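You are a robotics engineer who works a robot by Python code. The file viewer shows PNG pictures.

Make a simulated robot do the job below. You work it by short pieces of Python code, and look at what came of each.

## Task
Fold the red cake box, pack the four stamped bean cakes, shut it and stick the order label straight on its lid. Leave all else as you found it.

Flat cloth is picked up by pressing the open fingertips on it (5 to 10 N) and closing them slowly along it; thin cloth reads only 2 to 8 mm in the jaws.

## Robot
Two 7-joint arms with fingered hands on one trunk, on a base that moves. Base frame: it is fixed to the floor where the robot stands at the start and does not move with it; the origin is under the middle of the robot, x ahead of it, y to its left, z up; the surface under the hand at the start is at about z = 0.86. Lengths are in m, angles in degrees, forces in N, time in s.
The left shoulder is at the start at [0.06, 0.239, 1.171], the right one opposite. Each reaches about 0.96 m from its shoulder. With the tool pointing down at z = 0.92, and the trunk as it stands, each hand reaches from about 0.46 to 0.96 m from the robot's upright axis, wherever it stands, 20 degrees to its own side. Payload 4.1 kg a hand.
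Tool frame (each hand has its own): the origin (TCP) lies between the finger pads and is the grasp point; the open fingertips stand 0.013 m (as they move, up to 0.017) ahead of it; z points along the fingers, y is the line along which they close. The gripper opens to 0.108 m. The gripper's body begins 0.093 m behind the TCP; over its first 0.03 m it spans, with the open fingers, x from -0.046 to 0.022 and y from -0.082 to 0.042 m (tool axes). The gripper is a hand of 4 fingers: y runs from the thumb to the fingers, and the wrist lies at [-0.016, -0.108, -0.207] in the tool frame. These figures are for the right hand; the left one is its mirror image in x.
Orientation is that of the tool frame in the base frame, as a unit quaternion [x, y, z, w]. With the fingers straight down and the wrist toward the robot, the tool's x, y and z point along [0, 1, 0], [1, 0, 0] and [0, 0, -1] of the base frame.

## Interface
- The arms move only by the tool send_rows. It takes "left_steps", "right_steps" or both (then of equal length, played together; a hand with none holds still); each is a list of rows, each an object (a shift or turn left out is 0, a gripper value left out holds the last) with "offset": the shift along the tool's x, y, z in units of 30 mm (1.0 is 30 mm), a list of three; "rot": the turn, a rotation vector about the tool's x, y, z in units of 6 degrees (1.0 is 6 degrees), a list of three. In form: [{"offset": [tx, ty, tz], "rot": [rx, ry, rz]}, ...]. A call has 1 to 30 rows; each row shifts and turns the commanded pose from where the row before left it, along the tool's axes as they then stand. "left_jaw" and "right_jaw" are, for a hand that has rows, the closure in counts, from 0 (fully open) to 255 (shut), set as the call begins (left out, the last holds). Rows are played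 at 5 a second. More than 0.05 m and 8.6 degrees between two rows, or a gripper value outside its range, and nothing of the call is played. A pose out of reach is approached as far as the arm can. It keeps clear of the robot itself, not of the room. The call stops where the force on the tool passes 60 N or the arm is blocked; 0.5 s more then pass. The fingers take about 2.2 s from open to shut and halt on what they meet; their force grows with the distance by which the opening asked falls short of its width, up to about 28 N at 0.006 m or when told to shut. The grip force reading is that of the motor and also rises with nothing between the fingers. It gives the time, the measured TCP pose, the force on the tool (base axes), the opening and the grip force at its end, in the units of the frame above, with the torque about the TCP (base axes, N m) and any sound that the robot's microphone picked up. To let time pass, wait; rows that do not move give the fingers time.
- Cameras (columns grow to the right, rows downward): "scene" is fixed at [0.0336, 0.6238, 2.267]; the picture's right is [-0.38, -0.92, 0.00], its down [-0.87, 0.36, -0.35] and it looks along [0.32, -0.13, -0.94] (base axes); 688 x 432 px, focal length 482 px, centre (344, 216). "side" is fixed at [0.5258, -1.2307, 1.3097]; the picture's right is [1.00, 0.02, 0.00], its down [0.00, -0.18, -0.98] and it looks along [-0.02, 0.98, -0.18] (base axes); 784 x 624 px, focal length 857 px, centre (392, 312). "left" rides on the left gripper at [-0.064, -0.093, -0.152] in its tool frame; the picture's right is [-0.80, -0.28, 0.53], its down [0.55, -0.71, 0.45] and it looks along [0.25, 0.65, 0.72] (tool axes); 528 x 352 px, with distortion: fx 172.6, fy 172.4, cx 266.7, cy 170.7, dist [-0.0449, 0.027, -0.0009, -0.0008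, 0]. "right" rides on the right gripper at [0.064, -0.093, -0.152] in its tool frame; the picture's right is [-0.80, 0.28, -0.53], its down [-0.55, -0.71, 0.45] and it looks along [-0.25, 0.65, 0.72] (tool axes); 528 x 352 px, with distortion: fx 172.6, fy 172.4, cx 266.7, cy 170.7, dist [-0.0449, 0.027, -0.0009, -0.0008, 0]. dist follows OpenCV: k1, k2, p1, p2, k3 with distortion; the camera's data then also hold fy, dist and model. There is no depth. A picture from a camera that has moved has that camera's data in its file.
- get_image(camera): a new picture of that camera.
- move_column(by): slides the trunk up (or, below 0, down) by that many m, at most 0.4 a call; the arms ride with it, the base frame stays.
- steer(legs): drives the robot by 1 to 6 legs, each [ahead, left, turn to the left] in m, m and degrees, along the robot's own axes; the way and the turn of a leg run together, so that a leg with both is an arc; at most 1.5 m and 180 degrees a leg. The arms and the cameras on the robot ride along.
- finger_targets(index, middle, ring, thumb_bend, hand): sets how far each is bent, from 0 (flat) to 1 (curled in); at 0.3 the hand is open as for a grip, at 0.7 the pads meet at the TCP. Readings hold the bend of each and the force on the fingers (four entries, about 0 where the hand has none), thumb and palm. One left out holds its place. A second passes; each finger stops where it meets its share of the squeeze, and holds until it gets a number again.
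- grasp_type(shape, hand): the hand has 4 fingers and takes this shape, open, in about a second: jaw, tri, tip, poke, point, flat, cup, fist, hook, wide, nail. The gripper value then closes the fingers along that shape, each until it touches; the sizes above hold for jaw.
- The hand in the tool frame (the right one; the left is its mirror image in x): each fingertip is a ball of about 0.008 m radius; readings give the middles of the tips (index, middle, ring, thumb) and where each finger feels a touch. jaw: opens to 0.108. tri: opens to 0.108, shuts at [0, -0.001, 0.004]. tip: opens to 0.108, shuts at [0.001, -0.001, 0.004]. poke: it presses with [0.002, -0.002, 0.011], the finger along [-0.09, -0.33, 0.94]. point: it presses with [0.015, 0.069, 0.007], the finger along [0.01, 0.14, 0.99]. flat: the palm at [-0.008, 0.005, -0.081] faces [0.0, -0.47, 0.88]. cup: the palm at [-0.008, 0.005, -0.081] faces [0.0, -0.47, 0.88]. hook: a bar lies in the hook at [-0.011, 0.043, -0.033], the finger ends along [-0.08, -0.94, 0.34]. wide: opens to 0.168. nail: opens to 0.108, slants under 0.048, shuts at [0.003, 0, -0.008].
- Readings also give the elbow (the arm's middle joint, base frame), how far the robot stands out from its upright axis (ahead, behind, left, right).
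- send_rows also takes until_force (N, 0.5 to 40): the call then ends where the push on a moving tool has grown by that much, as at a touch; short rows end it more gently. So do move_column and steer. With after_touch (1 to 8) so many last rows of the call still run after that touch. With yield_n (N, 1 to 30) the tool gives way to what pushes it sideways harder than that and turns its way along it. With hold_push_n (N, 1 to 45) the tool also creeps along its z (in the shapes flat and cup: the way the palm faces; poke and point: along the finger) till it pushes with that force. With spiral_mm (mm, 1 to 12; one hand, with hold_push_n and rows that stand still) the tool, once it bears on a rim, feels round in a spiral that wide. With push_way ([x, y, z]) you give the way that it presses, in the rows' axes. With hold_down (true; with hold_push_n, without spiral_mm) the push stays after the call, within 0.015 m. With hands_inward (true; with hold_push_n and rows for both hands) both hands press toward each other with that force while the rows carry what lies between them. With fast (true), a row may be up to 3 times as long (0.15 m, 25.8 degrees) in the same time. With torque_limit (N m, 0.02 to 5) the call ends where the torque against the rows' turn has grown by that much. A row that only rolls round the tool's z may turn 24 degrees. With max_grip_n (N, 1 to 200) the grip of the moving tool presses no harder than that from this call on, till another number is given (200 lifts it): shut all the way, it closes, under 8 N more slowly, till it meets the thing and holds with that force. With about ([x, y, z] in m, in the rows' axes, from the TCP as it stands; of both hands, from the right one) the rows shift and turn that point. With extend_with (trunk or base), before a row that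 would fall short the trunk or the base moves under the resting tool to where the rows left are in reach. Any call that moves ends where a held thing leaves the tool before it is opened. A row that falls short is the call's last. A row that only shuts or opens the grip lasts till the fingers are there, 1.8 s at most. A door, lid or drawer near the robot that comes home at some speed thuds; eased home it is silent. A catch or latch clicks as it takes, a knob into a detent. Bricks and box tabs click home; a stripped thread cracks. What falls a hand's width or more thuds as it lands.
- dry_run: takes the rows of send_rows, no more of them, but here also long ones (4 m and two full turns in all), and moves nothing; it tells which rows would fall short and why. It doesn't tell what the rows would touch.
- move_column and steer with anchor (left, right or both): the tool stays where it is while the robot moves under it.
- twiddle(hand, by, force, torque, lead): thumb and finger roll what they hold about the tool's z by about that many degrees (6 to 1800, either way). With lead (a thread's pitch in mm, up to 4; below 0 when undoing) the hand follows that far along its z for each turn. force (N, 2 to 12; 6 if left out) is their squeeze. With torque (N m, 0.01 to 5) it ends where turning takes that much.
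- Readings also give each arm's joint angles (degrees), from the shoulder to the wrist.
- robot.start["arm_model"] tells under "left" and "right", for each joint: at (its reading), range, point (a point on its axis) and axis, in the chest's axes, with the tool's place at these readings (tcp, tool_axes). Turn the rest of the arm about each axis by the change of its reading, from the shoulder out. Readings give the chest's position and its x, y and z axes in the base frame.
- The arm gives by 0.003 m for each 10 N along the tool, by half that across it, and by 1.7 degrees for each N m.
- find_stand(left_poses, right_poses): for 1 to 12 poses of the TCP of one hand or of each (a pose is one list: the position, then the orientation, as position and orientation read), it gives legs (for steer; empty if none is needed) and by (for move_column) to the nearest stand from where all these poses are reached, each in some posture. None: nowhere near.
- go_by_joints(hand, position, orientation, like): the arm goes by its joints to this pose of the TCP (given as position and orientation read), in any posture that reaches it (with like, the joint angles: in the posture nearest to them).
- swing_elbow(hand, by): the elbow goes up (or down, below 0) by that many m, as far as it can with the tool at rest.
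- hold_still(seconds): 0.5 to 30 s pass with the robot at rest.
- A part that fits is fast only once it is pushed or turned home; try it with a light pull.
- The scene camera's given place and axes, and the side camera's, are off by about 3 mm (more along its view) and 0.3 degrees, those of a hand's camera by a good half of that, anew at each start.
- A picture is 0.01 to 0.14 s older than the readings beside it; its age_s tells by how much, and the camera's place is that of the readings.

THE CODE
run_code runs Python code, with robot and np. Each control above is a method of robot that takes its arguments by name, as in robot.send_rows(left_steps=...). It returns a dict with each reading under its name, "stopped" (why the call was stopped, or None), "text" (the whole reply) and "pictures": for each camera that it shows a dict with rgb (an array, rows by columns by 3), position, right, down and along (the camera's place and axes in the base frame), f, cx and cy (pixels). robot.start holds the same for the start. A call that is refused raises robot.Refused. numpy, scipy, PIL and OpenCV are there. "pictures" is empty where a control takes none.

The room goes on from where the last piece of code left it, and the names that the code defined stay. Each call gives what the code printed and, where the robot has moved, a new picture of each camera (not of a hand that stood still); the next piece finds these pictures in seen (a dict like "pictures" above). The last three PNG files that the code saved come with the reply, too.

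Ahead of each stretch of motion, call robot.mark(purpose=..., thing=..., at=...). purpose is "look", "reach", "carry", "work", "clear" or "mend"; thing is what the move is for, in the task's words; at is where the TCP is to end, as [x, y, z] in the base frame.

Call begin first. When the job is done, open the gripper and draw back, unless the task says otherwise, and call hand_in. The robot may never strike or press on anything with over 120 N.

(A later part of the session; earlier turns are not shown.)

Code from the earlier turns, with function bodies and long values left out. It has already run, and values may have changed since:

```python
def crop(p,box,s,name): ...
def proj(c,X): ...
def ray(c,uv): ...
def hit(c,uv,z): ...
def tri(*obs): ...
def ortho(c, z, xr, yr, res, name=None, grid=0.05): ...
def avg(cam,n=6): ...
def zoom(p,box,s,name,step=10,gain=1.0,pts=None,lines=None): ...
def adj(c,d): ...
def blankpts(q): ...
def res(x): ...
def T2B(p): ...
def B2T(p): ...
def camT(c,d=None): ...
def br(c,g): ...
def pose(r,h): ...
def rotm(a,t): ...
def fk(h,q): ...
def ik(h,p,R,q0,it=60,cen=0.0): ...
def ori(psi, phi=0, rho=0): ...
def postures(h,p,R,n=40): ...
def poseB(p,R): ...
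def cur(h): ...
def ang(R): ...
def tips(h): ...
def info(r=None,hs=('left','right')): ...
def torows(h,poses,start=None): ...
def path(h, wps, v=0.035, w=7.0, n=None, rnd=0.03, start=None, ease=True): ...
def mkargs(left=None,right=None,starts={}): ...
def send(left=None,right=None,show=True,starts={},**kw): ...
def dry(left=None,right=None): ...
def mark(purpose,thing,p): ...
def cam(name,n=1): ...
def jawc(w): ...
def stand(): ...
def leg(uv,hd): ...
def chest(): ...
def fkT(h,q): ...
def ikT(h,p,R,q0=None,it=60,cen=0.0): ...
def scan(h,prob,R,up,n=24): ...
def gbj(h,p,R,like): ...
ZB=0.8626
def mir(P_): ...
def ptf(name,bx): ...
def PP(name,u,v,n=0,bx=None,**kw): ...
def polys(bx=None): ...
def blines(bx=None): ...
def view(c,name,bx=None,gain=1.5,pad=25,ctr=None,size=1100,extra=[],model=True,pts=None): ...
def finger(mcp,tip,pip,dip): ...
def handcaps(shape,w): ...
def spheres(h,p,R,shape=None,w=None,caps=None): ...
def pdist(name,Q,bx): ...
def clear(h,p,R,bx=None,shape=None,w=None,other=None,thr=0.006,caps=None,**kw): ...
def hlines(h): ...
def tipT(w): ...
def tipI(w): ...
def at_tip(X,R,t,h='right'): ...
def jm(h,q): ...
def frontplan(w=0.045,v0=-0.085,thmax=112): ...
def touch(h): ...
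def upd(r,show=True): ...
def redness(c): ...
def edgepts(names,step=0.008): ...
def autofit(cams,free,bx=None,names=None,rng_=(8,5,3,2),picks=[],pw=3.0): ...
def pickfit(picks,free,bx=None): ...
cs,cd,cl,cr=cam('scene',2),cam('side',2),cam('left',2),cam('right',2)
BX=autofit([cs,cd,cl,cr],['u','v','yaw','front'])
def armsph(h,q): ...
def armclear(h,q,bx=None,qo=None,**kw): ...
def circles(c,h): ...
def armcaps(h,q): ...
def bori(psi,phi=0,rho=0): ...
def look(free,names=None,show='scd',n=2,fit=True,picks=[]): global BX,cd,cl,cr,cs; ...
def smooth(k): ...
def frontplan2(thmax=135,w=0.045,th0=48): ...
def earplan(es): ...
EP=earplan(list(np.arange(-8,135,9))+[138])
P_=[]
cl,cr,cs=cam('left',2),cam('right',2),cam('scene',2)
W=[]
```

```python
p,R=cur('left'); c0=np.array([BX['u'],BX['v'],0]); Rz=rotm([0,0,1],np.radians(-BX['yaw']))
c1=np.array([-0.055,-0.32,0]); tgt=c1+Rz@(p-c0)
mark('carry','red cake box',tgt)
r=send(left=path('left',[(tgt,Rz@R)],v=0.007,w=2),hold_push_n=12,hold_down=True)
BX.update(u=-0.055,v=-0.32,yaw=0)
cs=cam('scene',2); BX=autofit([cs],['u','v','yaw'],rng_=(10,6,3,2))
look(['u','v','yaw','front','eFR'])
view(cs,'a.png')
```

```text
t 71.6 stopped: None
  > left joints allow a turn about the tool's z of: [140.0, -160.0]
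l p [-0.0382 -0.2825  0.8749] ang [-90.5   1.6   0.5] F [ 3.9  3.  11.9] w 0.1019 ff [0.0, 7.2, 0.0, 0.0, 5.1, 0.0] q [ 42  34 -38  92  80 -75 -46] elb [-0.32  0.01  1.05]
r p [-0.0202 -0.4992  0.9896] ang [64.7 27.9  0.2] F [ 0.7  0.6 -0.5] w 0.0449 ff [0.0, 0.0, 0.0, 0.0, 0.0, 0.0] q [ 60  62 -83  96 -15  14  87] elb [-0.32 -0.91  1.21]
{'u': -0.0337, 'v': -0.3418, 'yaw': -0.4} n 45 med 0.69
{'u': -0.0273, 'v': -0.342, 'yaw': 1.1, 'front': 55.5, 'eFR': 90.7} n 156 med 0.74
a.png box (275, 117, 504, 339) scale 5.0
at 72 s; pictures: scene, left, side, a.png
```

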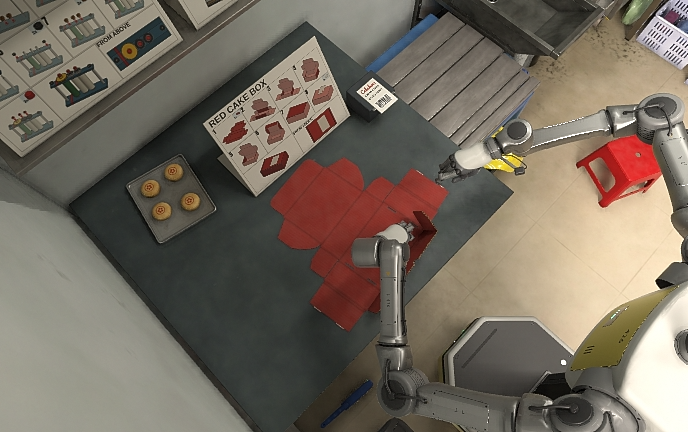

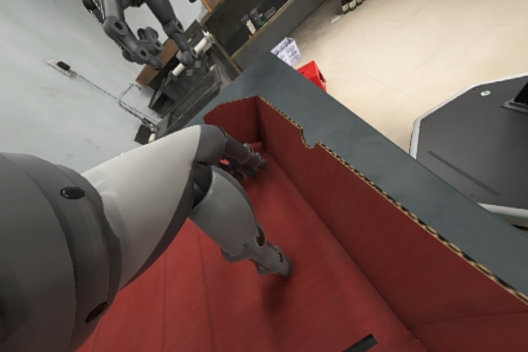

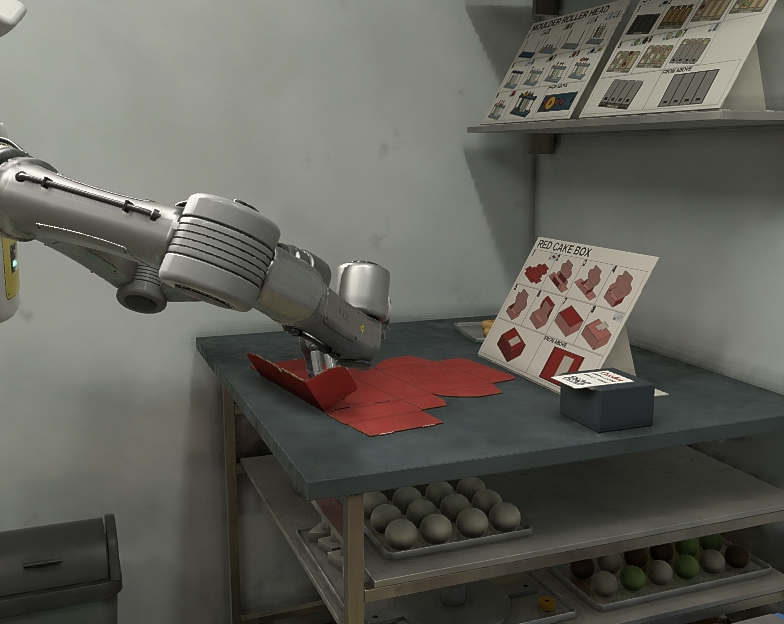

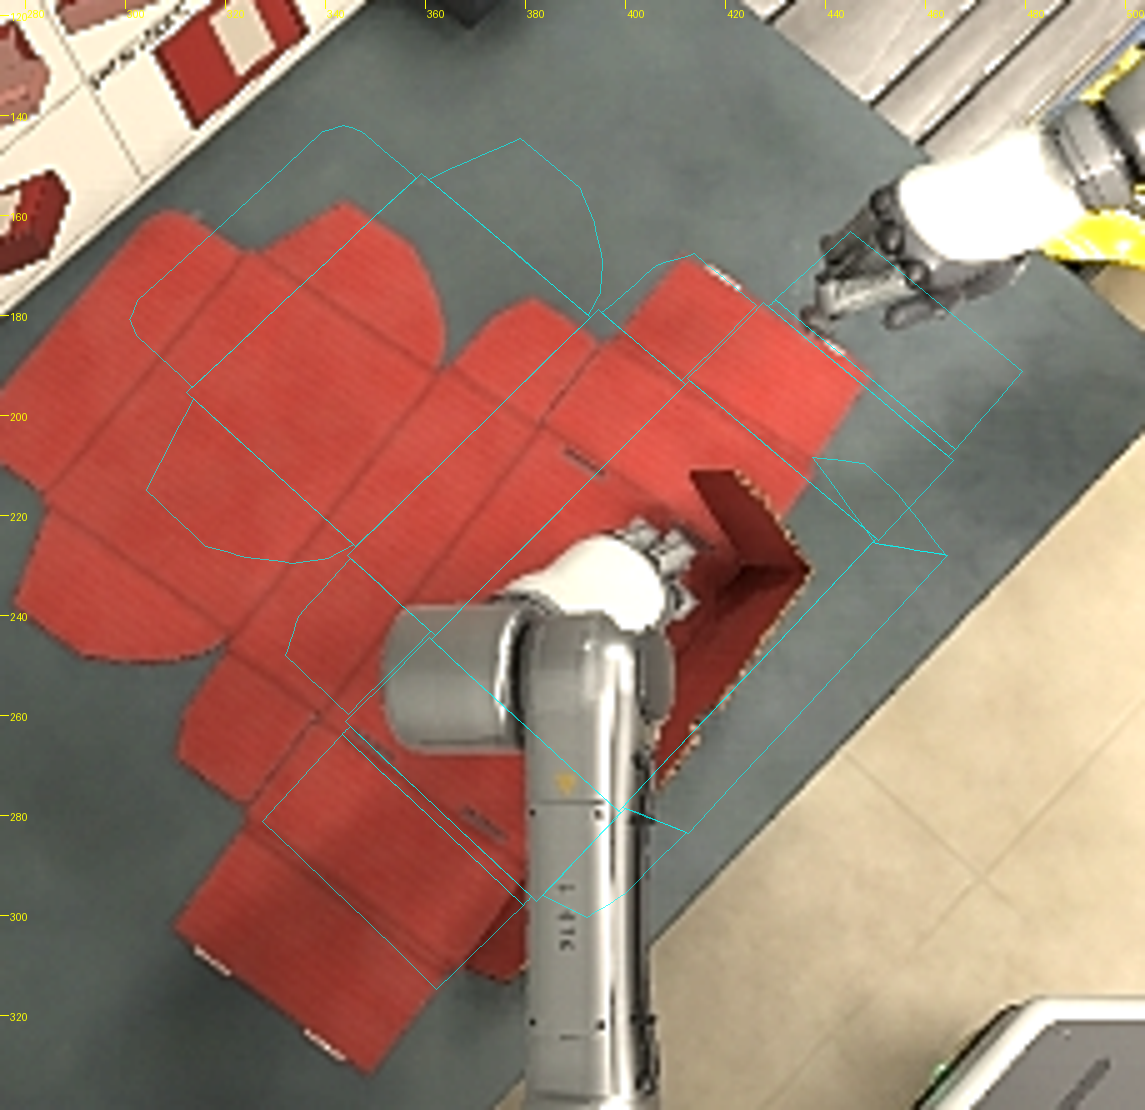

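```python
BX.update(u=0.003,v=-0.264,yaw=9,front=60,eFR=78)
look(['u','v','yaw','front','eFR'])
def hold_pose(u,v,psi=-25,phi=0.5):
    R=bori(psi,phi); X=PP('base',u,v); X[2]=ZB+0.0085; return at_tip(X,R,(-0.010,0.062,0.0045),'left')
HL=hold_pose(-0.022,0.05)
print('hold',clear('left',*HL,front=74,w=0.107,thr=0.012))
print('hold vs lid 138',clear('left',*HL,front=74,back=138,w=0.107,thr=0.012))
print('pre',clear('left',*hold_pose(-0.042,0.05),front=60,w=0.107,thr=0.012))
NS=(np.array([-0.545,-0.352]),9.0)
def rob2T(p,R,s_from,s_to):
    # the pose that, held in the robot's frame at stand s_from, becomes (p,R) at stand s_to
    Rz=rotm([0,0,1],np.radians(s_from[1]-s_to[1])); return Rz@(np.array(p)-[*s_to[0],0])+[*s_from[0],0],Rz@R
Rw=bori(62,10); Xw=PP('wR',0.212,-0.190); Xw[2]=0.872; WP=at_tip(Xw,Rw,tipT(0.045))
for h,(p,R) in (('left',HL),('right',WP)):
    p2,R2_=rob2T(p,R,stand(),NS); q,e,pts=ikT(h,p2,R2_,it=60); print(h,p2,q.round(0),round(e,4),jm(h,q))
```

```text
{'u': 0.0003, 'v': -0.2665, 'yaw': 8.9, 'front': 61.6, 'eFR': 74.6} n 593 med 0.43
hold i3-base 1, m3-base 1, r3-base 5, t1-front 5, t2-front 11, i3-table 4, | other palm-i2 228
hold vs lid 138 i3-base 1, m3-base 1, r3-base 5, t1-front 5, t2-front 11, flange-lid 10, i1-lid 6, m1-lid -3, m2-lid 11, palm-lid -15, r1-lid -8, r2-lid 11, flange-flap -18, palm-flap 9, wrist-flap 9, palm-wL -3, r1-wL 11, i3-table 4, | other palm-i2 228
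pre i3-base 1, m3-base 1, r3-base 5, t1-front 10, i3-table 4, | other palm-i2 230
left [-0.2029 -0.3264  0.8751] [ 13.  22. -46. 131.   6. -89.  34.] 0.0 j4:13
right [ 0.1052 -0.5556  0.869 ] [  69.   40. -103.   49.  -10.   34.   89.] 0.0 j3:44
at 72 s; pictures: none, as the robot has not moved
```

```python
NS=(np.array([-0.56,-0.357]),9.0)
HLp=hold_pose(-0.042,0.05,-28); hl=rob2T(HLp[0]+[0,0,0.10],HLp[1],stand(),NS)
Xw=PP('wR',0.205,-0.195); Xw[2]=0.92; hr=rob2T(*at_tip(Xw,Rw,tipT(0.045)),stand(),NS)
p,R=cur('left')
PL=path('left',[(p+[0.008,0.01,0.11],R),hl],v=0.03,rnd=0.04); PR=path('right',[hr],n=len(PL))
for a in PL[:8]: print(clear('left',*a,thr=0.005))
d=robot.dry_run(**mkargs(PL,PR)); print(d['text'])
if 'every row is in reach' in d['text']:
    mark('reach','red cake box',HLp[0])
    r=send(left=PL,right=PR,left_jaw=0,show=False)
    r=upd(robot.steer(legs=[leg(*NS)])); print(stand())
    look(['u','v','yaw','front','eFR'])
    view(cs,'a.png'); view(cr,'b.png')
```

```text
| other m1-i2 135
| other m1-i2 122
| other m1-i2 113
| other m1-i2 110
| other m1-i2 110
| other m1-i2 109
| other m1-i2 111
| other m1-i2 114
every row is in reach
left fingertips at the last pose, as now bent (base frame): [[0.274, 0.217, 0.967], [0.275, 0.236, 0.967], [0.278, 0.254, 0.971], [0.156, 0.246, 0.969]]
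right fingertips at the last pose, as now bent (base frame): [[0.605, 0.164, 0.931], [0.611, 0.122, 0.967], [0.627, 0.115, 0.976], [0.6, 0.104, 0.921]]
t 77.5 stopped: None
l p [-0.1113 -0.2168  0.9704] ang [-19.8  -0.2   0.1] F [-0.5  0.3 -0.1] w 0.108 ff [0.1, 0.1, 0.1, 0.0, 0.1, 0.1] q [  28   30  -48  143   21 -102   45] elb [-0.35  0.07  0.98]
r p [ 0.2432 -0.4004  0.9188] ang [71.1  9.9 -0.2] F [0.4 0.4 0.2] w 0.0449 ff [0.0, 0.0, 0.0, 0.1, 0.0, 0.1] q [  74   44 -104   53  -12   35   93] elb [-0.07 -0.69  1.23]
(array([-0.5556, -0.3579]), np.float64(9.169999999999998))
{'u': 0.0004, 'v': -0.2668, 'yaw': 9.1, 'front': 61.7, 'eFR': 93.8} n 731 med 0.48
a.png box (245, 132, 474, 357) scale 5.0
b.png box (0, 0, 323, 352) scale 3.0
at 77 s; pictures: scene, right, left, side, a.png, b.png
```

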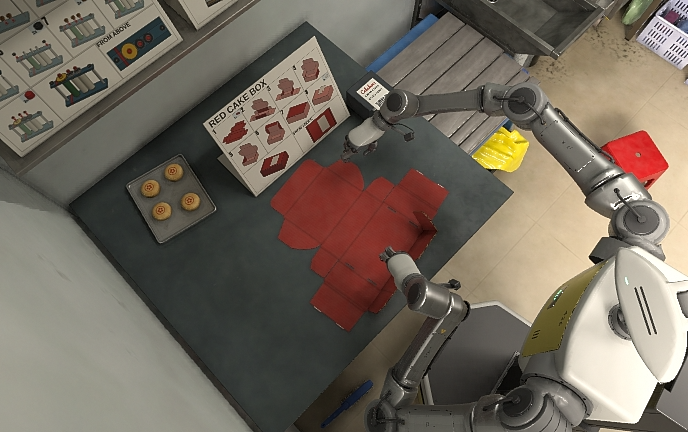

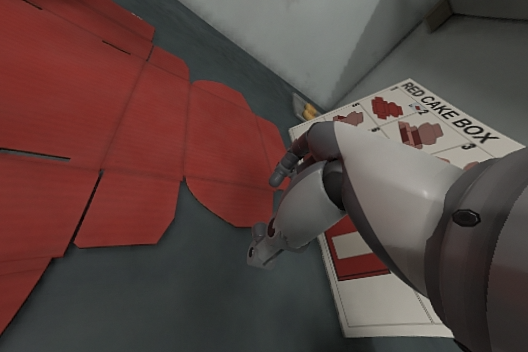

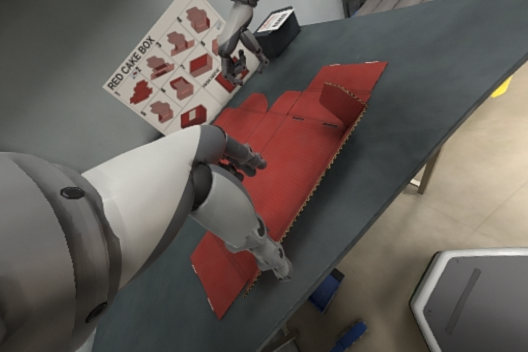

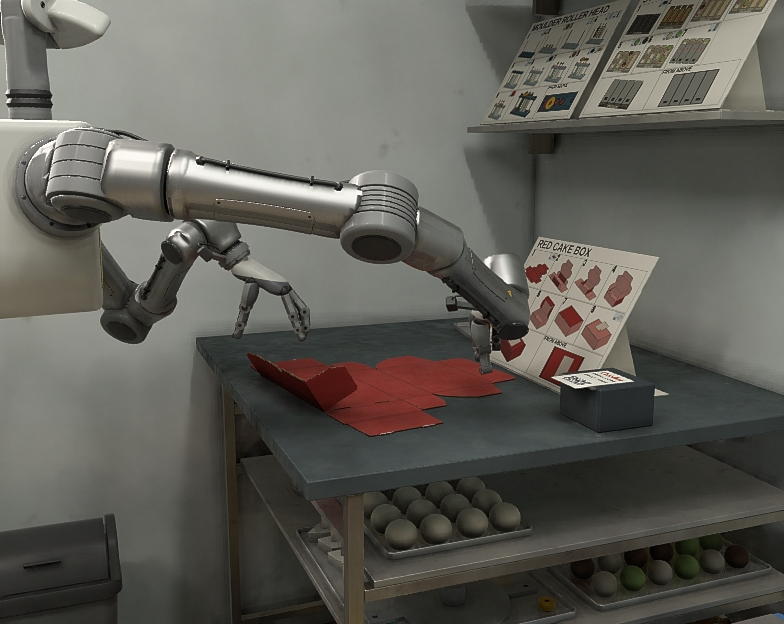

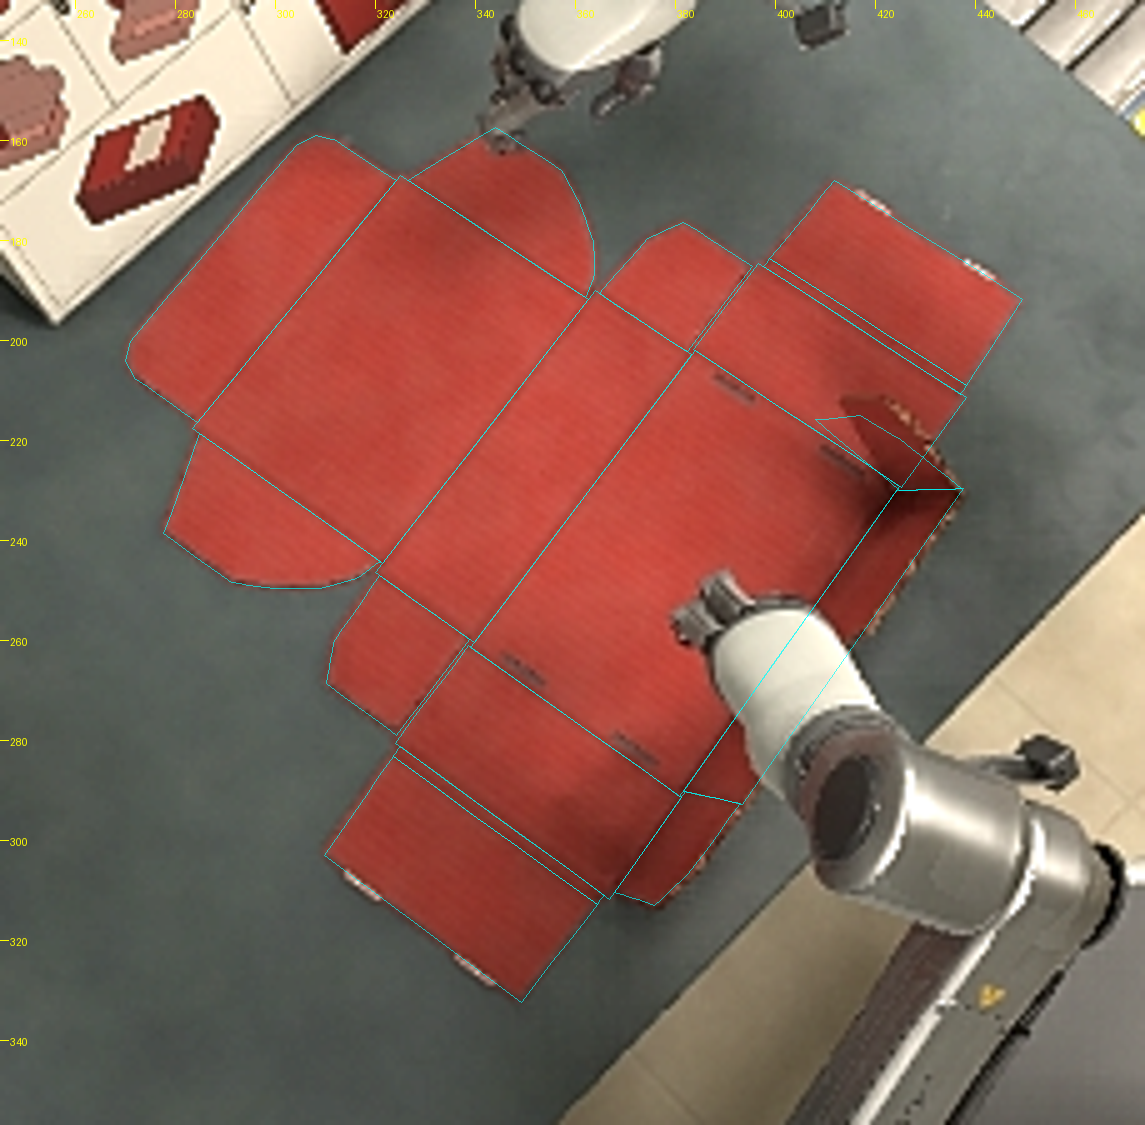

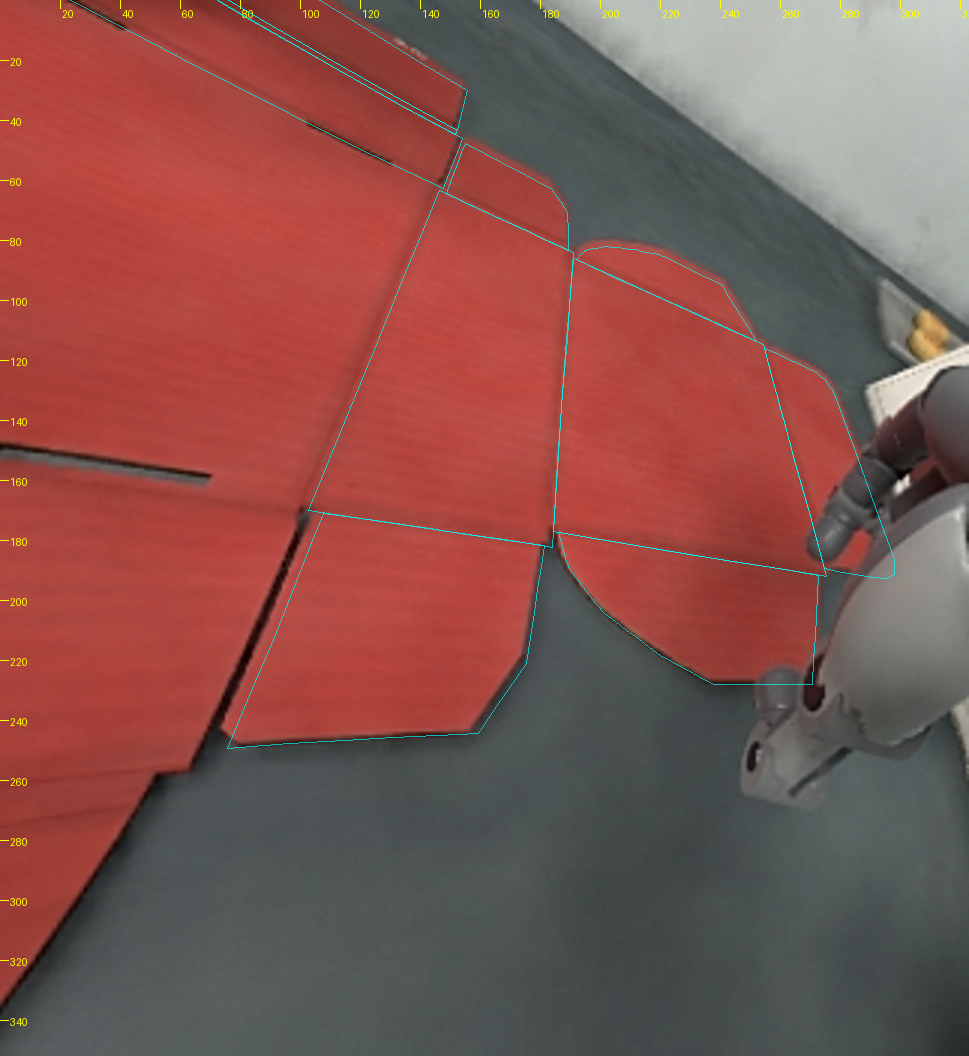

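```python
BX.update(eFR=77,front=61)
H1=hold_pose(-0.042,0.05,-28); H2=hold_pose(-0.020,0.05,-28)
print(clear('left',*H1,thr=0.012)); print(clear('left',*H2,front=76,thr=0.012))
mark('reach','red cake box',H2[0])
r=send(left=path('left',[(H1[0]+[0,0,0.06],H1[1]),(H1[0]+[0,0,0.010],H1[1]),(H2[0]+[0,0,0.002],H2[1])],v=0.015,rnd=0.008),show=False)
r=send(left=[cur('left')]*6,hold_push_n=13,hold_down=True)
print(touch('left'))
Rw=bori(70,10); Xw=PP('wR',0.222,-0.186); Xw[2]=0.860+0.0089
pw,_=at_tip(Xw,Rw,tipT(0.045))
mark('reach','right wing of the lid',pw)
r=send(right=path('right',[(pw+[0,0,0.008],Rw)],v=0.015),show=False)
r=send(right=path('right',[(pw+[0,0,-0.004],Rw)],n=8,ease=False),until_force=2)
print(tips('right'),touch('right'))
look(['u','v','yaw','front'])
zoom(cr,(190,150,330,290),7,'a.png',gain=1.8); view(cd,'b.png')
```

```text
i3-base 1, m3-base 1, r3-base 5, t1-front 9, i3-table 4, | other m1-i1 307
i3-base 1, m3-base 1, r3-base 5, t1-front 3, t2-front 10, i3-table 4, | other m1-i1 289
t 81.2 stopped: None
  > left joints allow a turn about the tool's z of: [300.0, -70.0]
l p [-0.0915 -0.208   0.8734] ang [-18.7   2.    0.3] F [-2.7  0.7 11.2] w 0.1072 ff [0.0, 11.0, 0.1, 0.1, 0.2, 0.0] q [ 19  31 -52 130  10 -82  41] elb [-0.41  0.08  0.96]
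r p [ 0.2428 -0.4005  0.9191] ang [71.   9.9 -0.3] F [-0.3 -0.6  1.1] w 0.0449 ff [0.0, 0.0, 0.0, 0.1, 0.1, 0.0] q [  74   44 -104   53  -12   35   93] elb [-0.07 -0.69  1.23]
[None, array([-0.028 , -0.2194,  0.8641]), None, None]
t 85.0 stopped: stopped in row 8 (right hand): the force on the tool changed by as much as was asked; the commanded pose now lies on the row's line, as far along as the tool got
  > right joints allow a turn about the tool's z of: [160.0, 0.0]
  > stopped in row 8 (right hand): the force on the tool changed by as much as was asked; the commanded pose now lies on the row's line, as far along as the tool got
l p [-0.093  -0.2078  0.8725] ang [-18.8   2.2   0.2] F [-4.7  1.6 13.1] w 0.1055 ff [0.0, 13.0, 0.1, 0.0, 0.0, 0.0] q [ 19  32 -52 130  10 -82  41] elb [-0.41  0.08  0.96]
r p [ 0.2548 -0.3848  0.8662] ang [79.3  9.8 -0.1] F [ 0.6 -0.4  0.8] w 0.0451 ff [0.0, 0.0, 0.0, 0.0, 0.7, 0.1] q [  69   29 -105   24   -6   53   81] elb [-0.07 -0.61  1.16]
[[ 0.2605 -0.3571  0.8789]
 [ 0.2618 -0.3989  0.9159]
 [ 0.278  -0.4072  0.9223]
 [ 0.2504 -0.4163  0.8697]] [None, None, None, array([ 0.2473, -0.4104,  0.8614])]
{'u': 0.0027, 'v': -0.2663, 'yaw': 8.8, 'front': 67.1} n 692 med 0.41
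b.png box (225, 322, 541, 460) scale 3.5
at 85 s; pictures: scene, right, left, side, a.png, b.png
```

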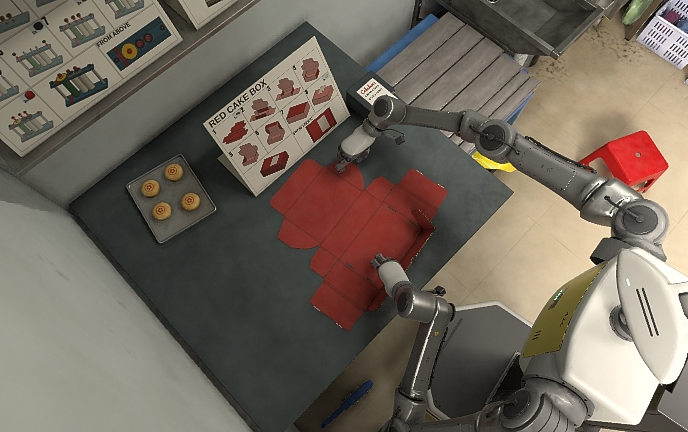

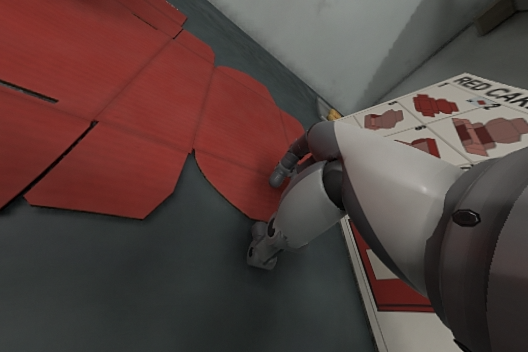

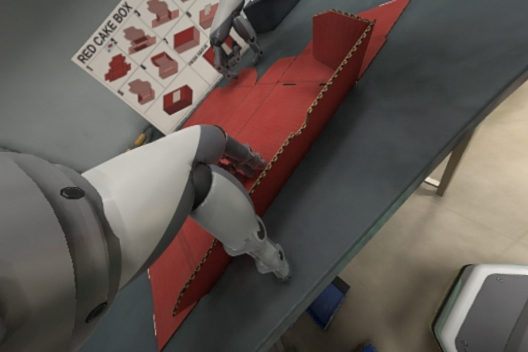

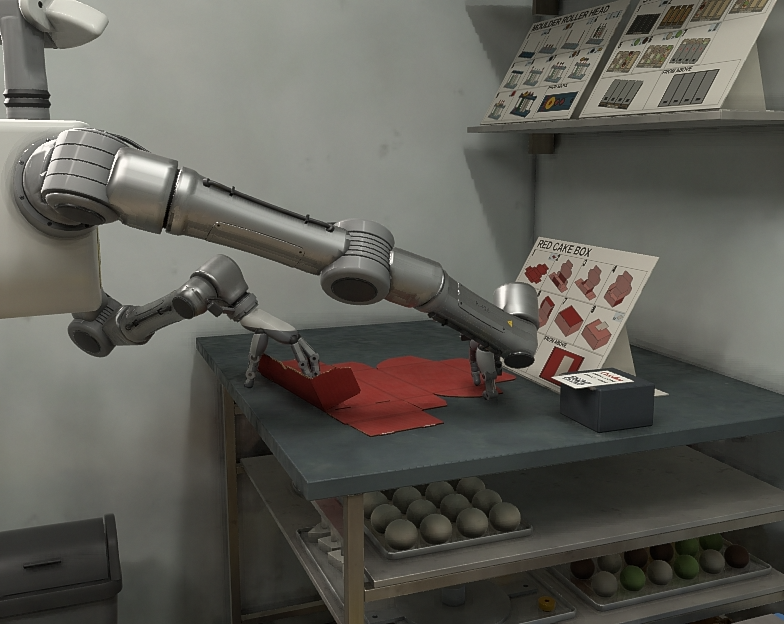

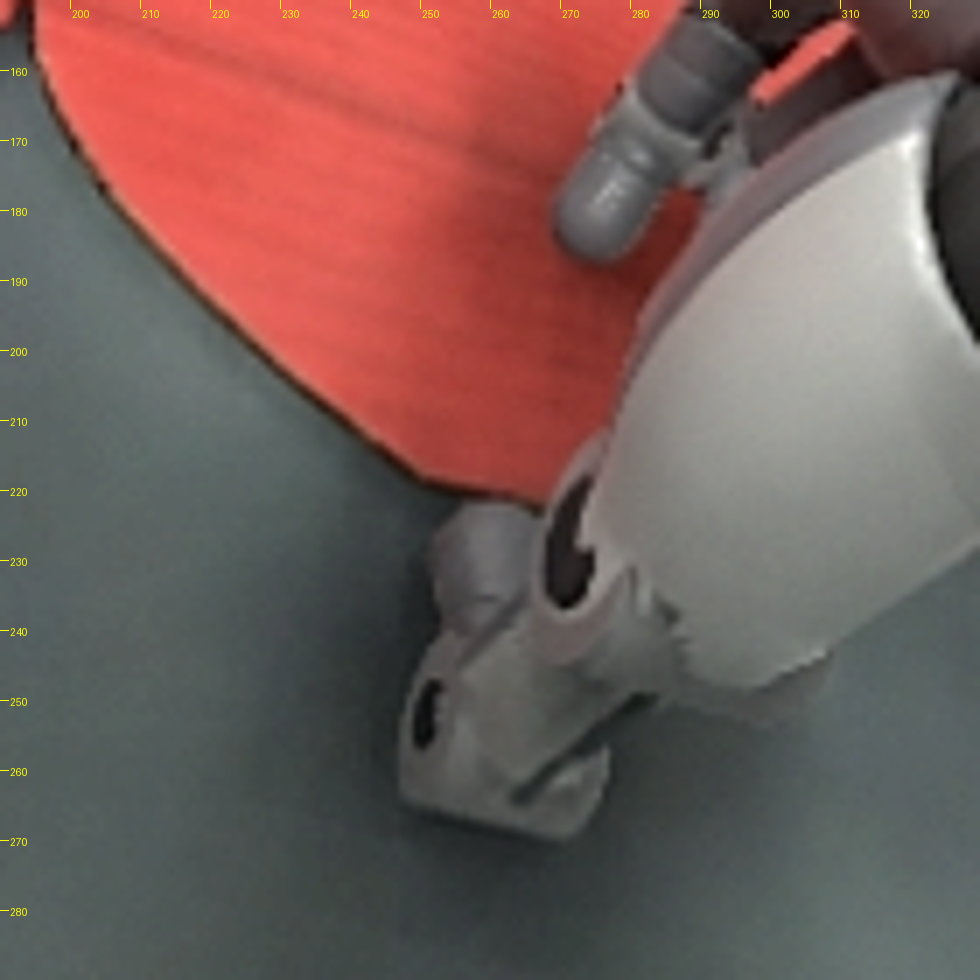

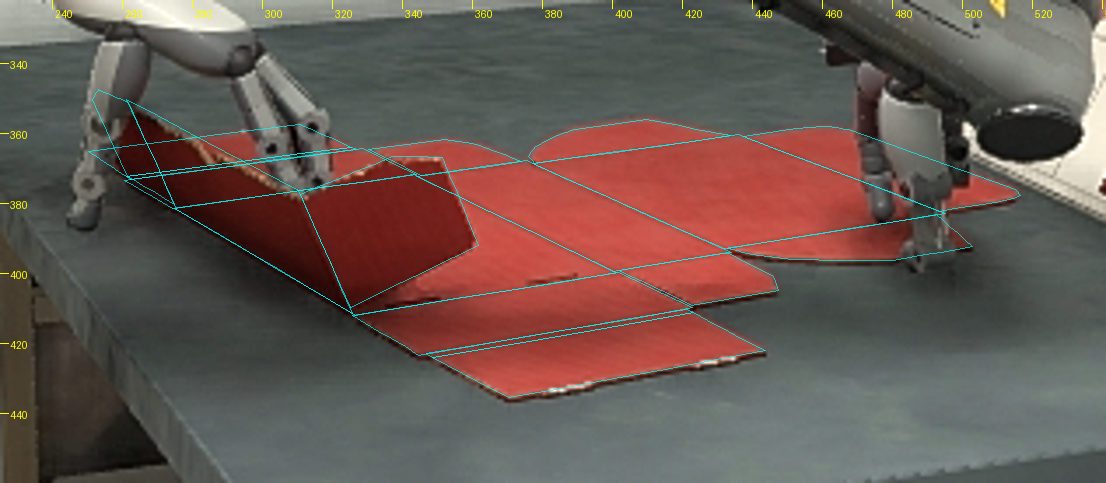

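```python
def bl(X): # T frame -> blank frame
    return (np.array(X)-[BX['u'],BX['v'],ZB-0.001])@rotm([0,0,1],np.radians(BX['yaw']))
def bdir(u,v,z=0): return rotm([0,0,1],np.radians(BX['yaw']))@np.array([u,v,z])
print(bl(tips('right')[3]))
p,R=cur('right'); tgt=p+bdir(0,0.0105)
mark('work','right wing of the lid',tgt)
r=send(right=path('right',[(tgt,R)],n=7,ease=False)+[(tgt,R)],hold_push_n=2)
print(bl(tips('right')[3]),[None if t is None else bl(t) for t in touch('right')])
cr,cd=cam('right',3),cam('side',3)
zoom(cr,(190,150,330,290),7,'a.png',gain=1.8); zoom(cd,(430,355,530,415),11,'b.png',gain=1.8)
```

```text
[ 0.2218 -0.1862  0.0081]
t 87.0 stopped: None
  > right joints allow a turn about the tool's z of: [160.0, 0.0]
l p [-0.0929 -0.2079  0.8728] ang [-18.8   2.3   0.3] F [-4.5  1.1 13.9] w 0.1057 ff [0.0, 13.6, 0.0, 0.0, 0.0, 0.0] q [ 19  32 -52 130  10 -82  41] elb [-0.41  0.08  0.96]
r p [ 0.2525 -0.3753  0.8658] ang [79.3  9.8 -0.2] F [ 0.2 -2.   1.5] w 0.047 ff [0.0, 0.0, 0.0, 0.1, 3.8, 0.1] q [  69   29 -105   26   -6   52   82] elb [-0.07 -0.6   1.16]
[ 0.2215 -0.178   0.0078] [None, None, None, array([ 0.2174, -0.1723, -0.0006])]
at 87 s; pictures: scene, right, side, a.png, b.png
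```

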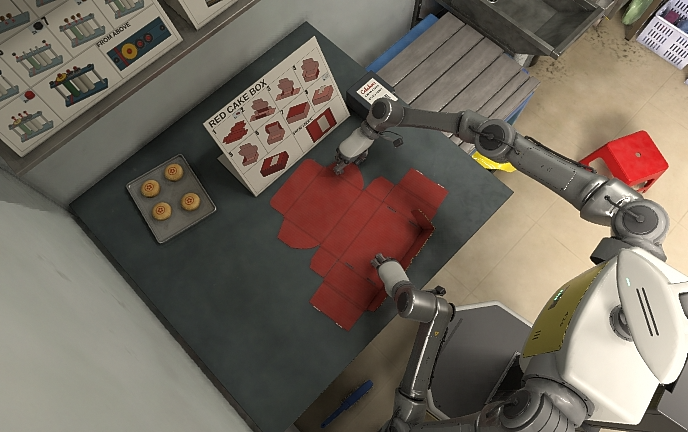

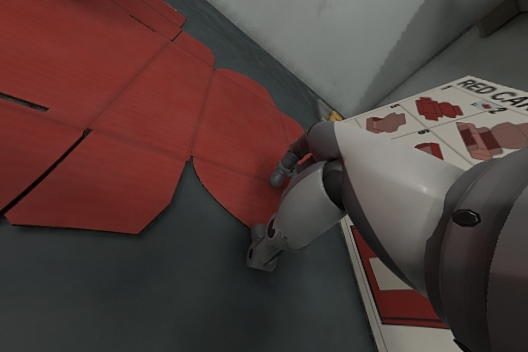

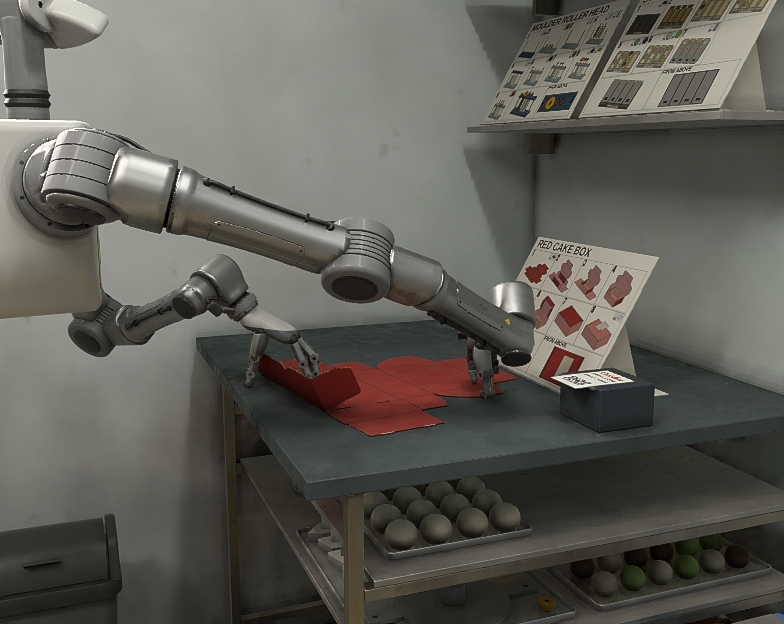

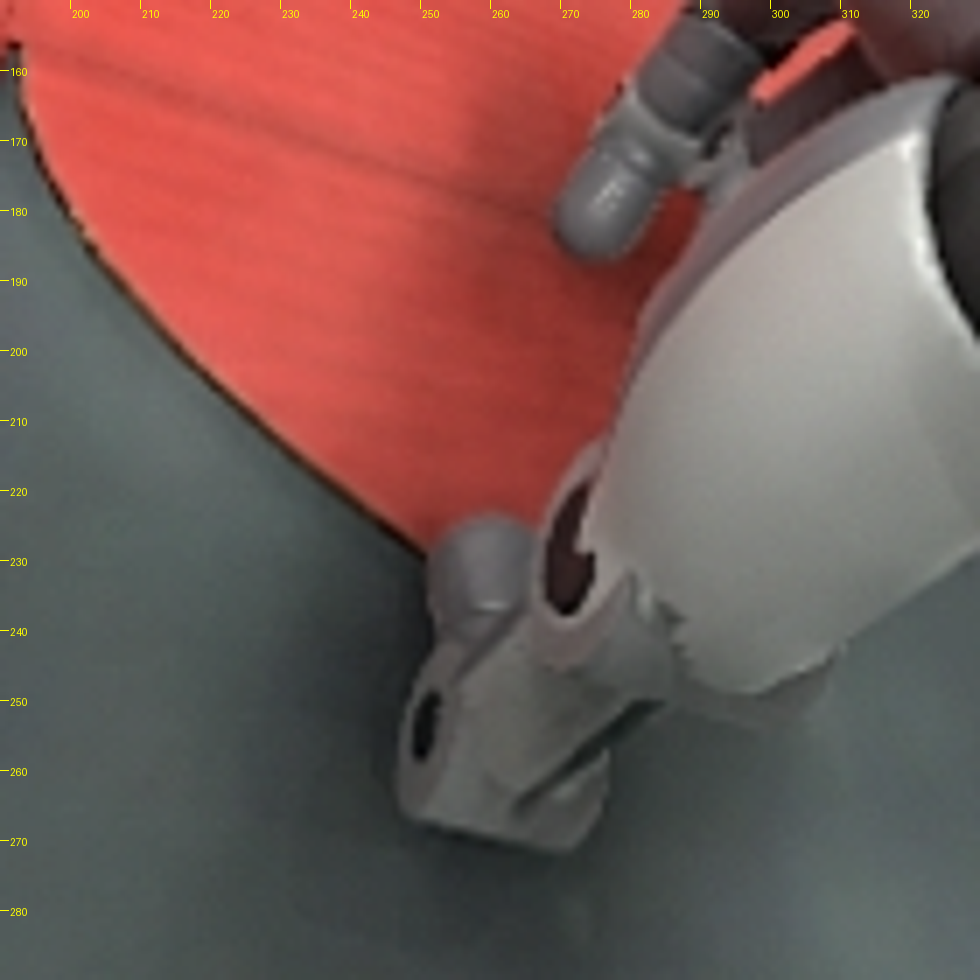

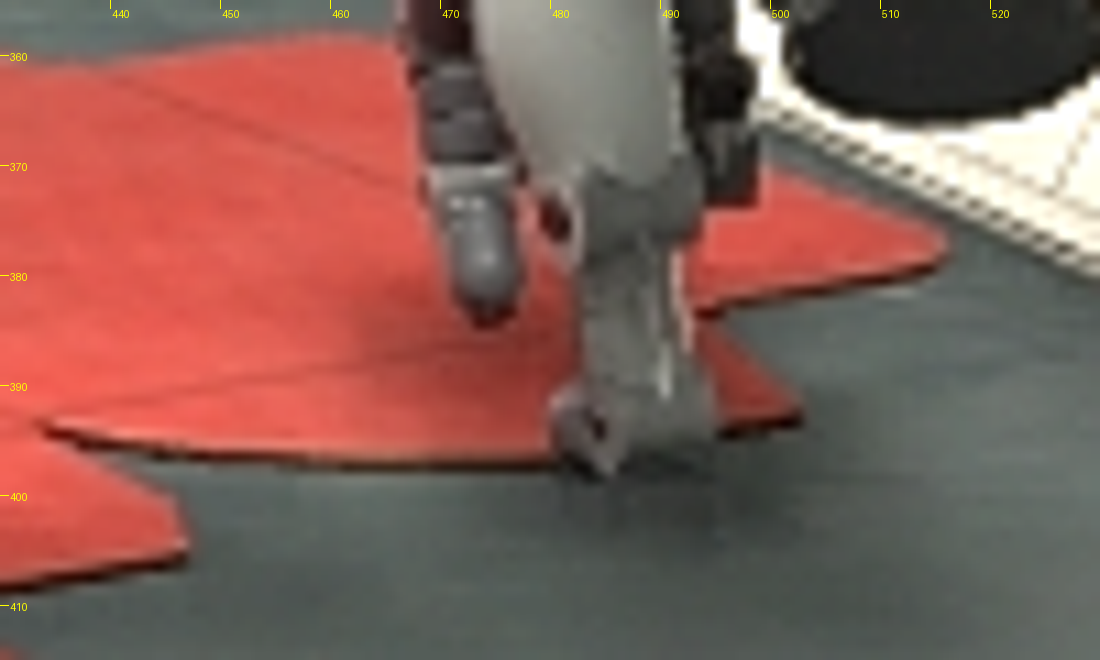

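```python
p0,R=cur('right')
P_=[(p0+bdir(0,0.064*(1-np.cos(a))+0.0005*min(1,a*10),0.064*np.sin(a)),R) for a in np.radians([1.5,3.5,6,9,12,16,20])]
r=send(right=P_+[P_[-1]],until_force=6)
print(bl(tips('right')[3]),[None if t is None else bl(t) for t in touch('right')])
cr,cd=cam('right',3),cam('side',3)
zoom(cr,(130,110,330,290),5,'a.png',gain=1.8); zoom(cd,(390,335,530,415),8,'b.png',gain=1.8)
```

```text
t 89.1 stopped: None
  > right joints allow a turn about the tool's z of: [160.0, 0.0]
l p [-0.0909 -0.2084  0.8732] ang [-18.7   2.2   0.3] F [-0.1  1.  13.3] w 0.1057 ff [0.0, 13.0, 0.0, 0.0, 0.3, 0.1] q [ 19  31 -52 130  10 -82  41] elb [-0.41  0.08  0.95]
r p [ 0.2523 -0.3677  0.8881] ang [79.3  9.8 -0.1] F [ 0.3 -0.3 -0.9] w 0.0452 ff [0.0, 0.0, 0.0, 0.0, 0.0, 0.1] q [  71   32 -104   32   -8   49   85] elb [-0.06 -0.62  1.18]
[ 0.2221 -0.1686  0.0303] []
at 89 s; pictures: scene, right, side, a.png, b.png
```

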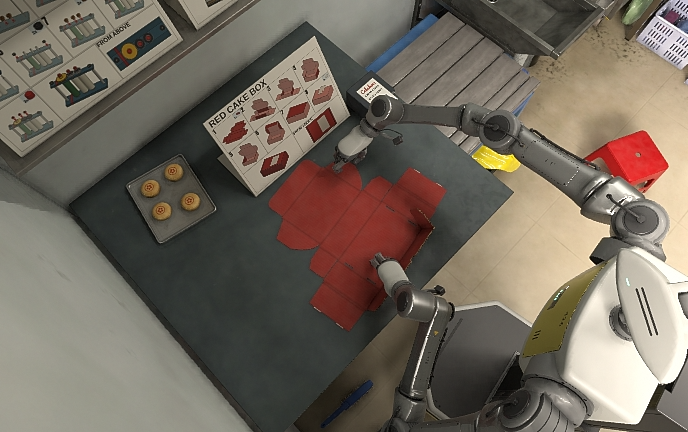

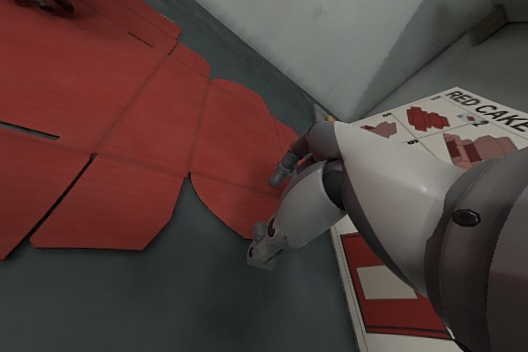

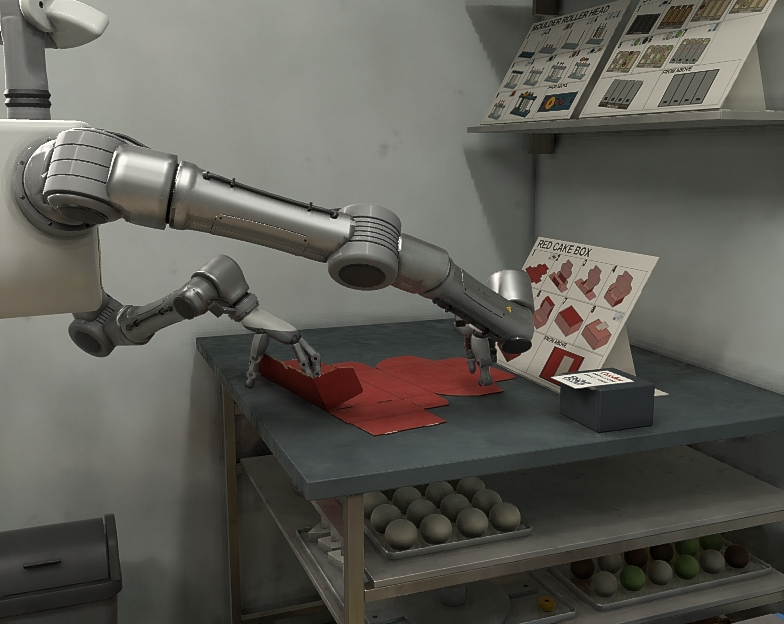

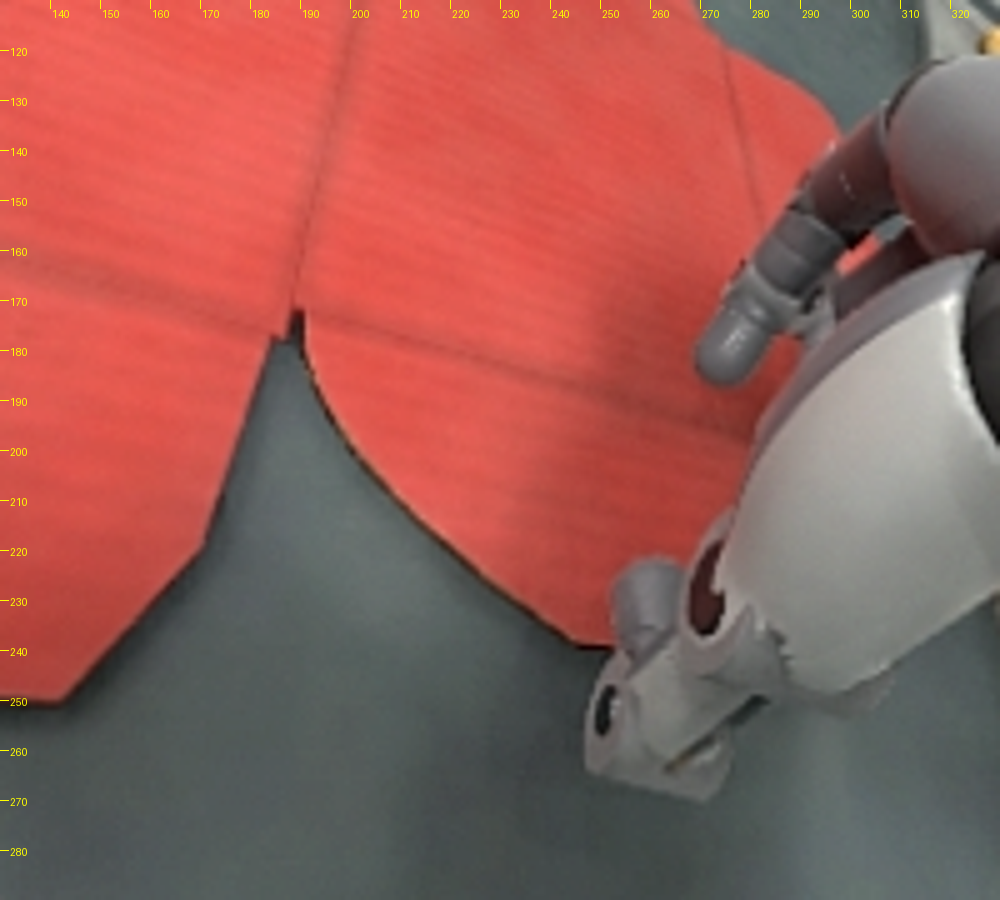

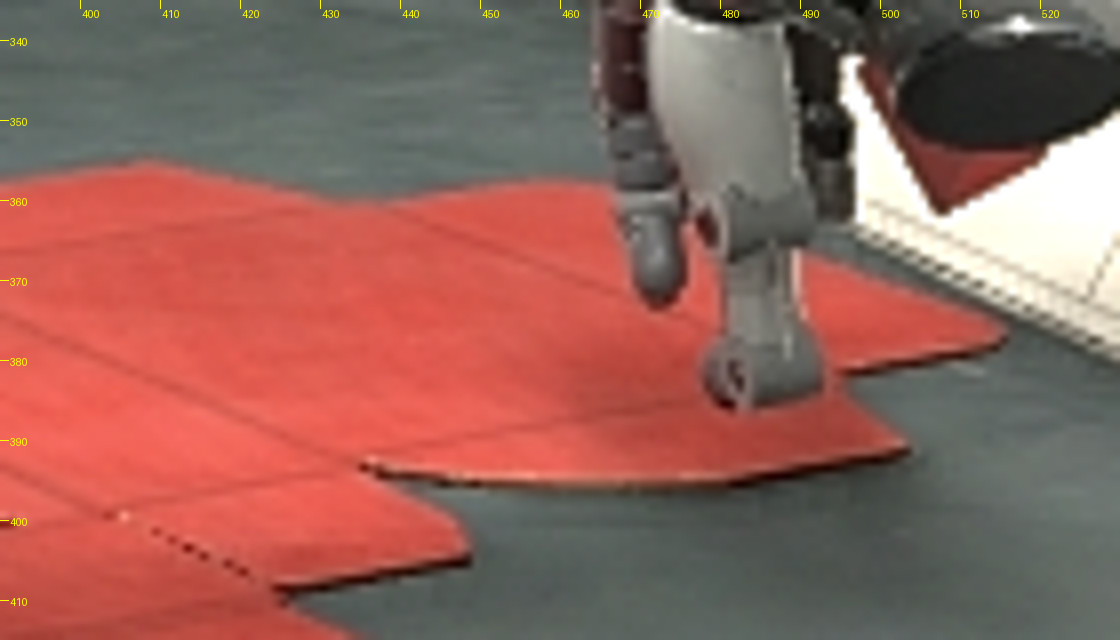

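```python
look(['u','v','yaw','front'],n=3)
BX['wR']=2
b=autofit([cd],['wR'],names=['wR'],rng_=(3,2))
b2=autofit([cd],['z'],names=['eBR','iR','flap'],rng_=(3,2))
b3=autofit([cd],['z'],names=['wR'],bx=dict(BX,wR=0),rng_=(3,2))
BX['wR']=0
view(cd,'b.png',ctr=np.vstack([polys()[k] for k in ('wR','eBR','flap')]),pad=8,gain=2.0,size=1400)
view(cr,'a.png',ctr=np.vstack([polys()[k] for k in ('wR','eBR')]),pad=15,gain=2.0)
view(cs,'c.png')
```

```text
{'u': 0.0056, 'v': -0.2656, 'yaw': 9.8, 'front': 66.7} n 721 med 0.49
{'wR': -0.8} n 20 med 0.28
{'z': 0.8605} n 62 med 0.58
{'z': 0.8607} n 20 med 0.3
b.png box (395, 349, 524, 416) scale 11.0
a.png box (18, 140, 304, 265) scale 4.0
c.png box (243, 132, 472, 356) scale 5.0
at 89 s; pictures: b.png, a.png, c.png
```

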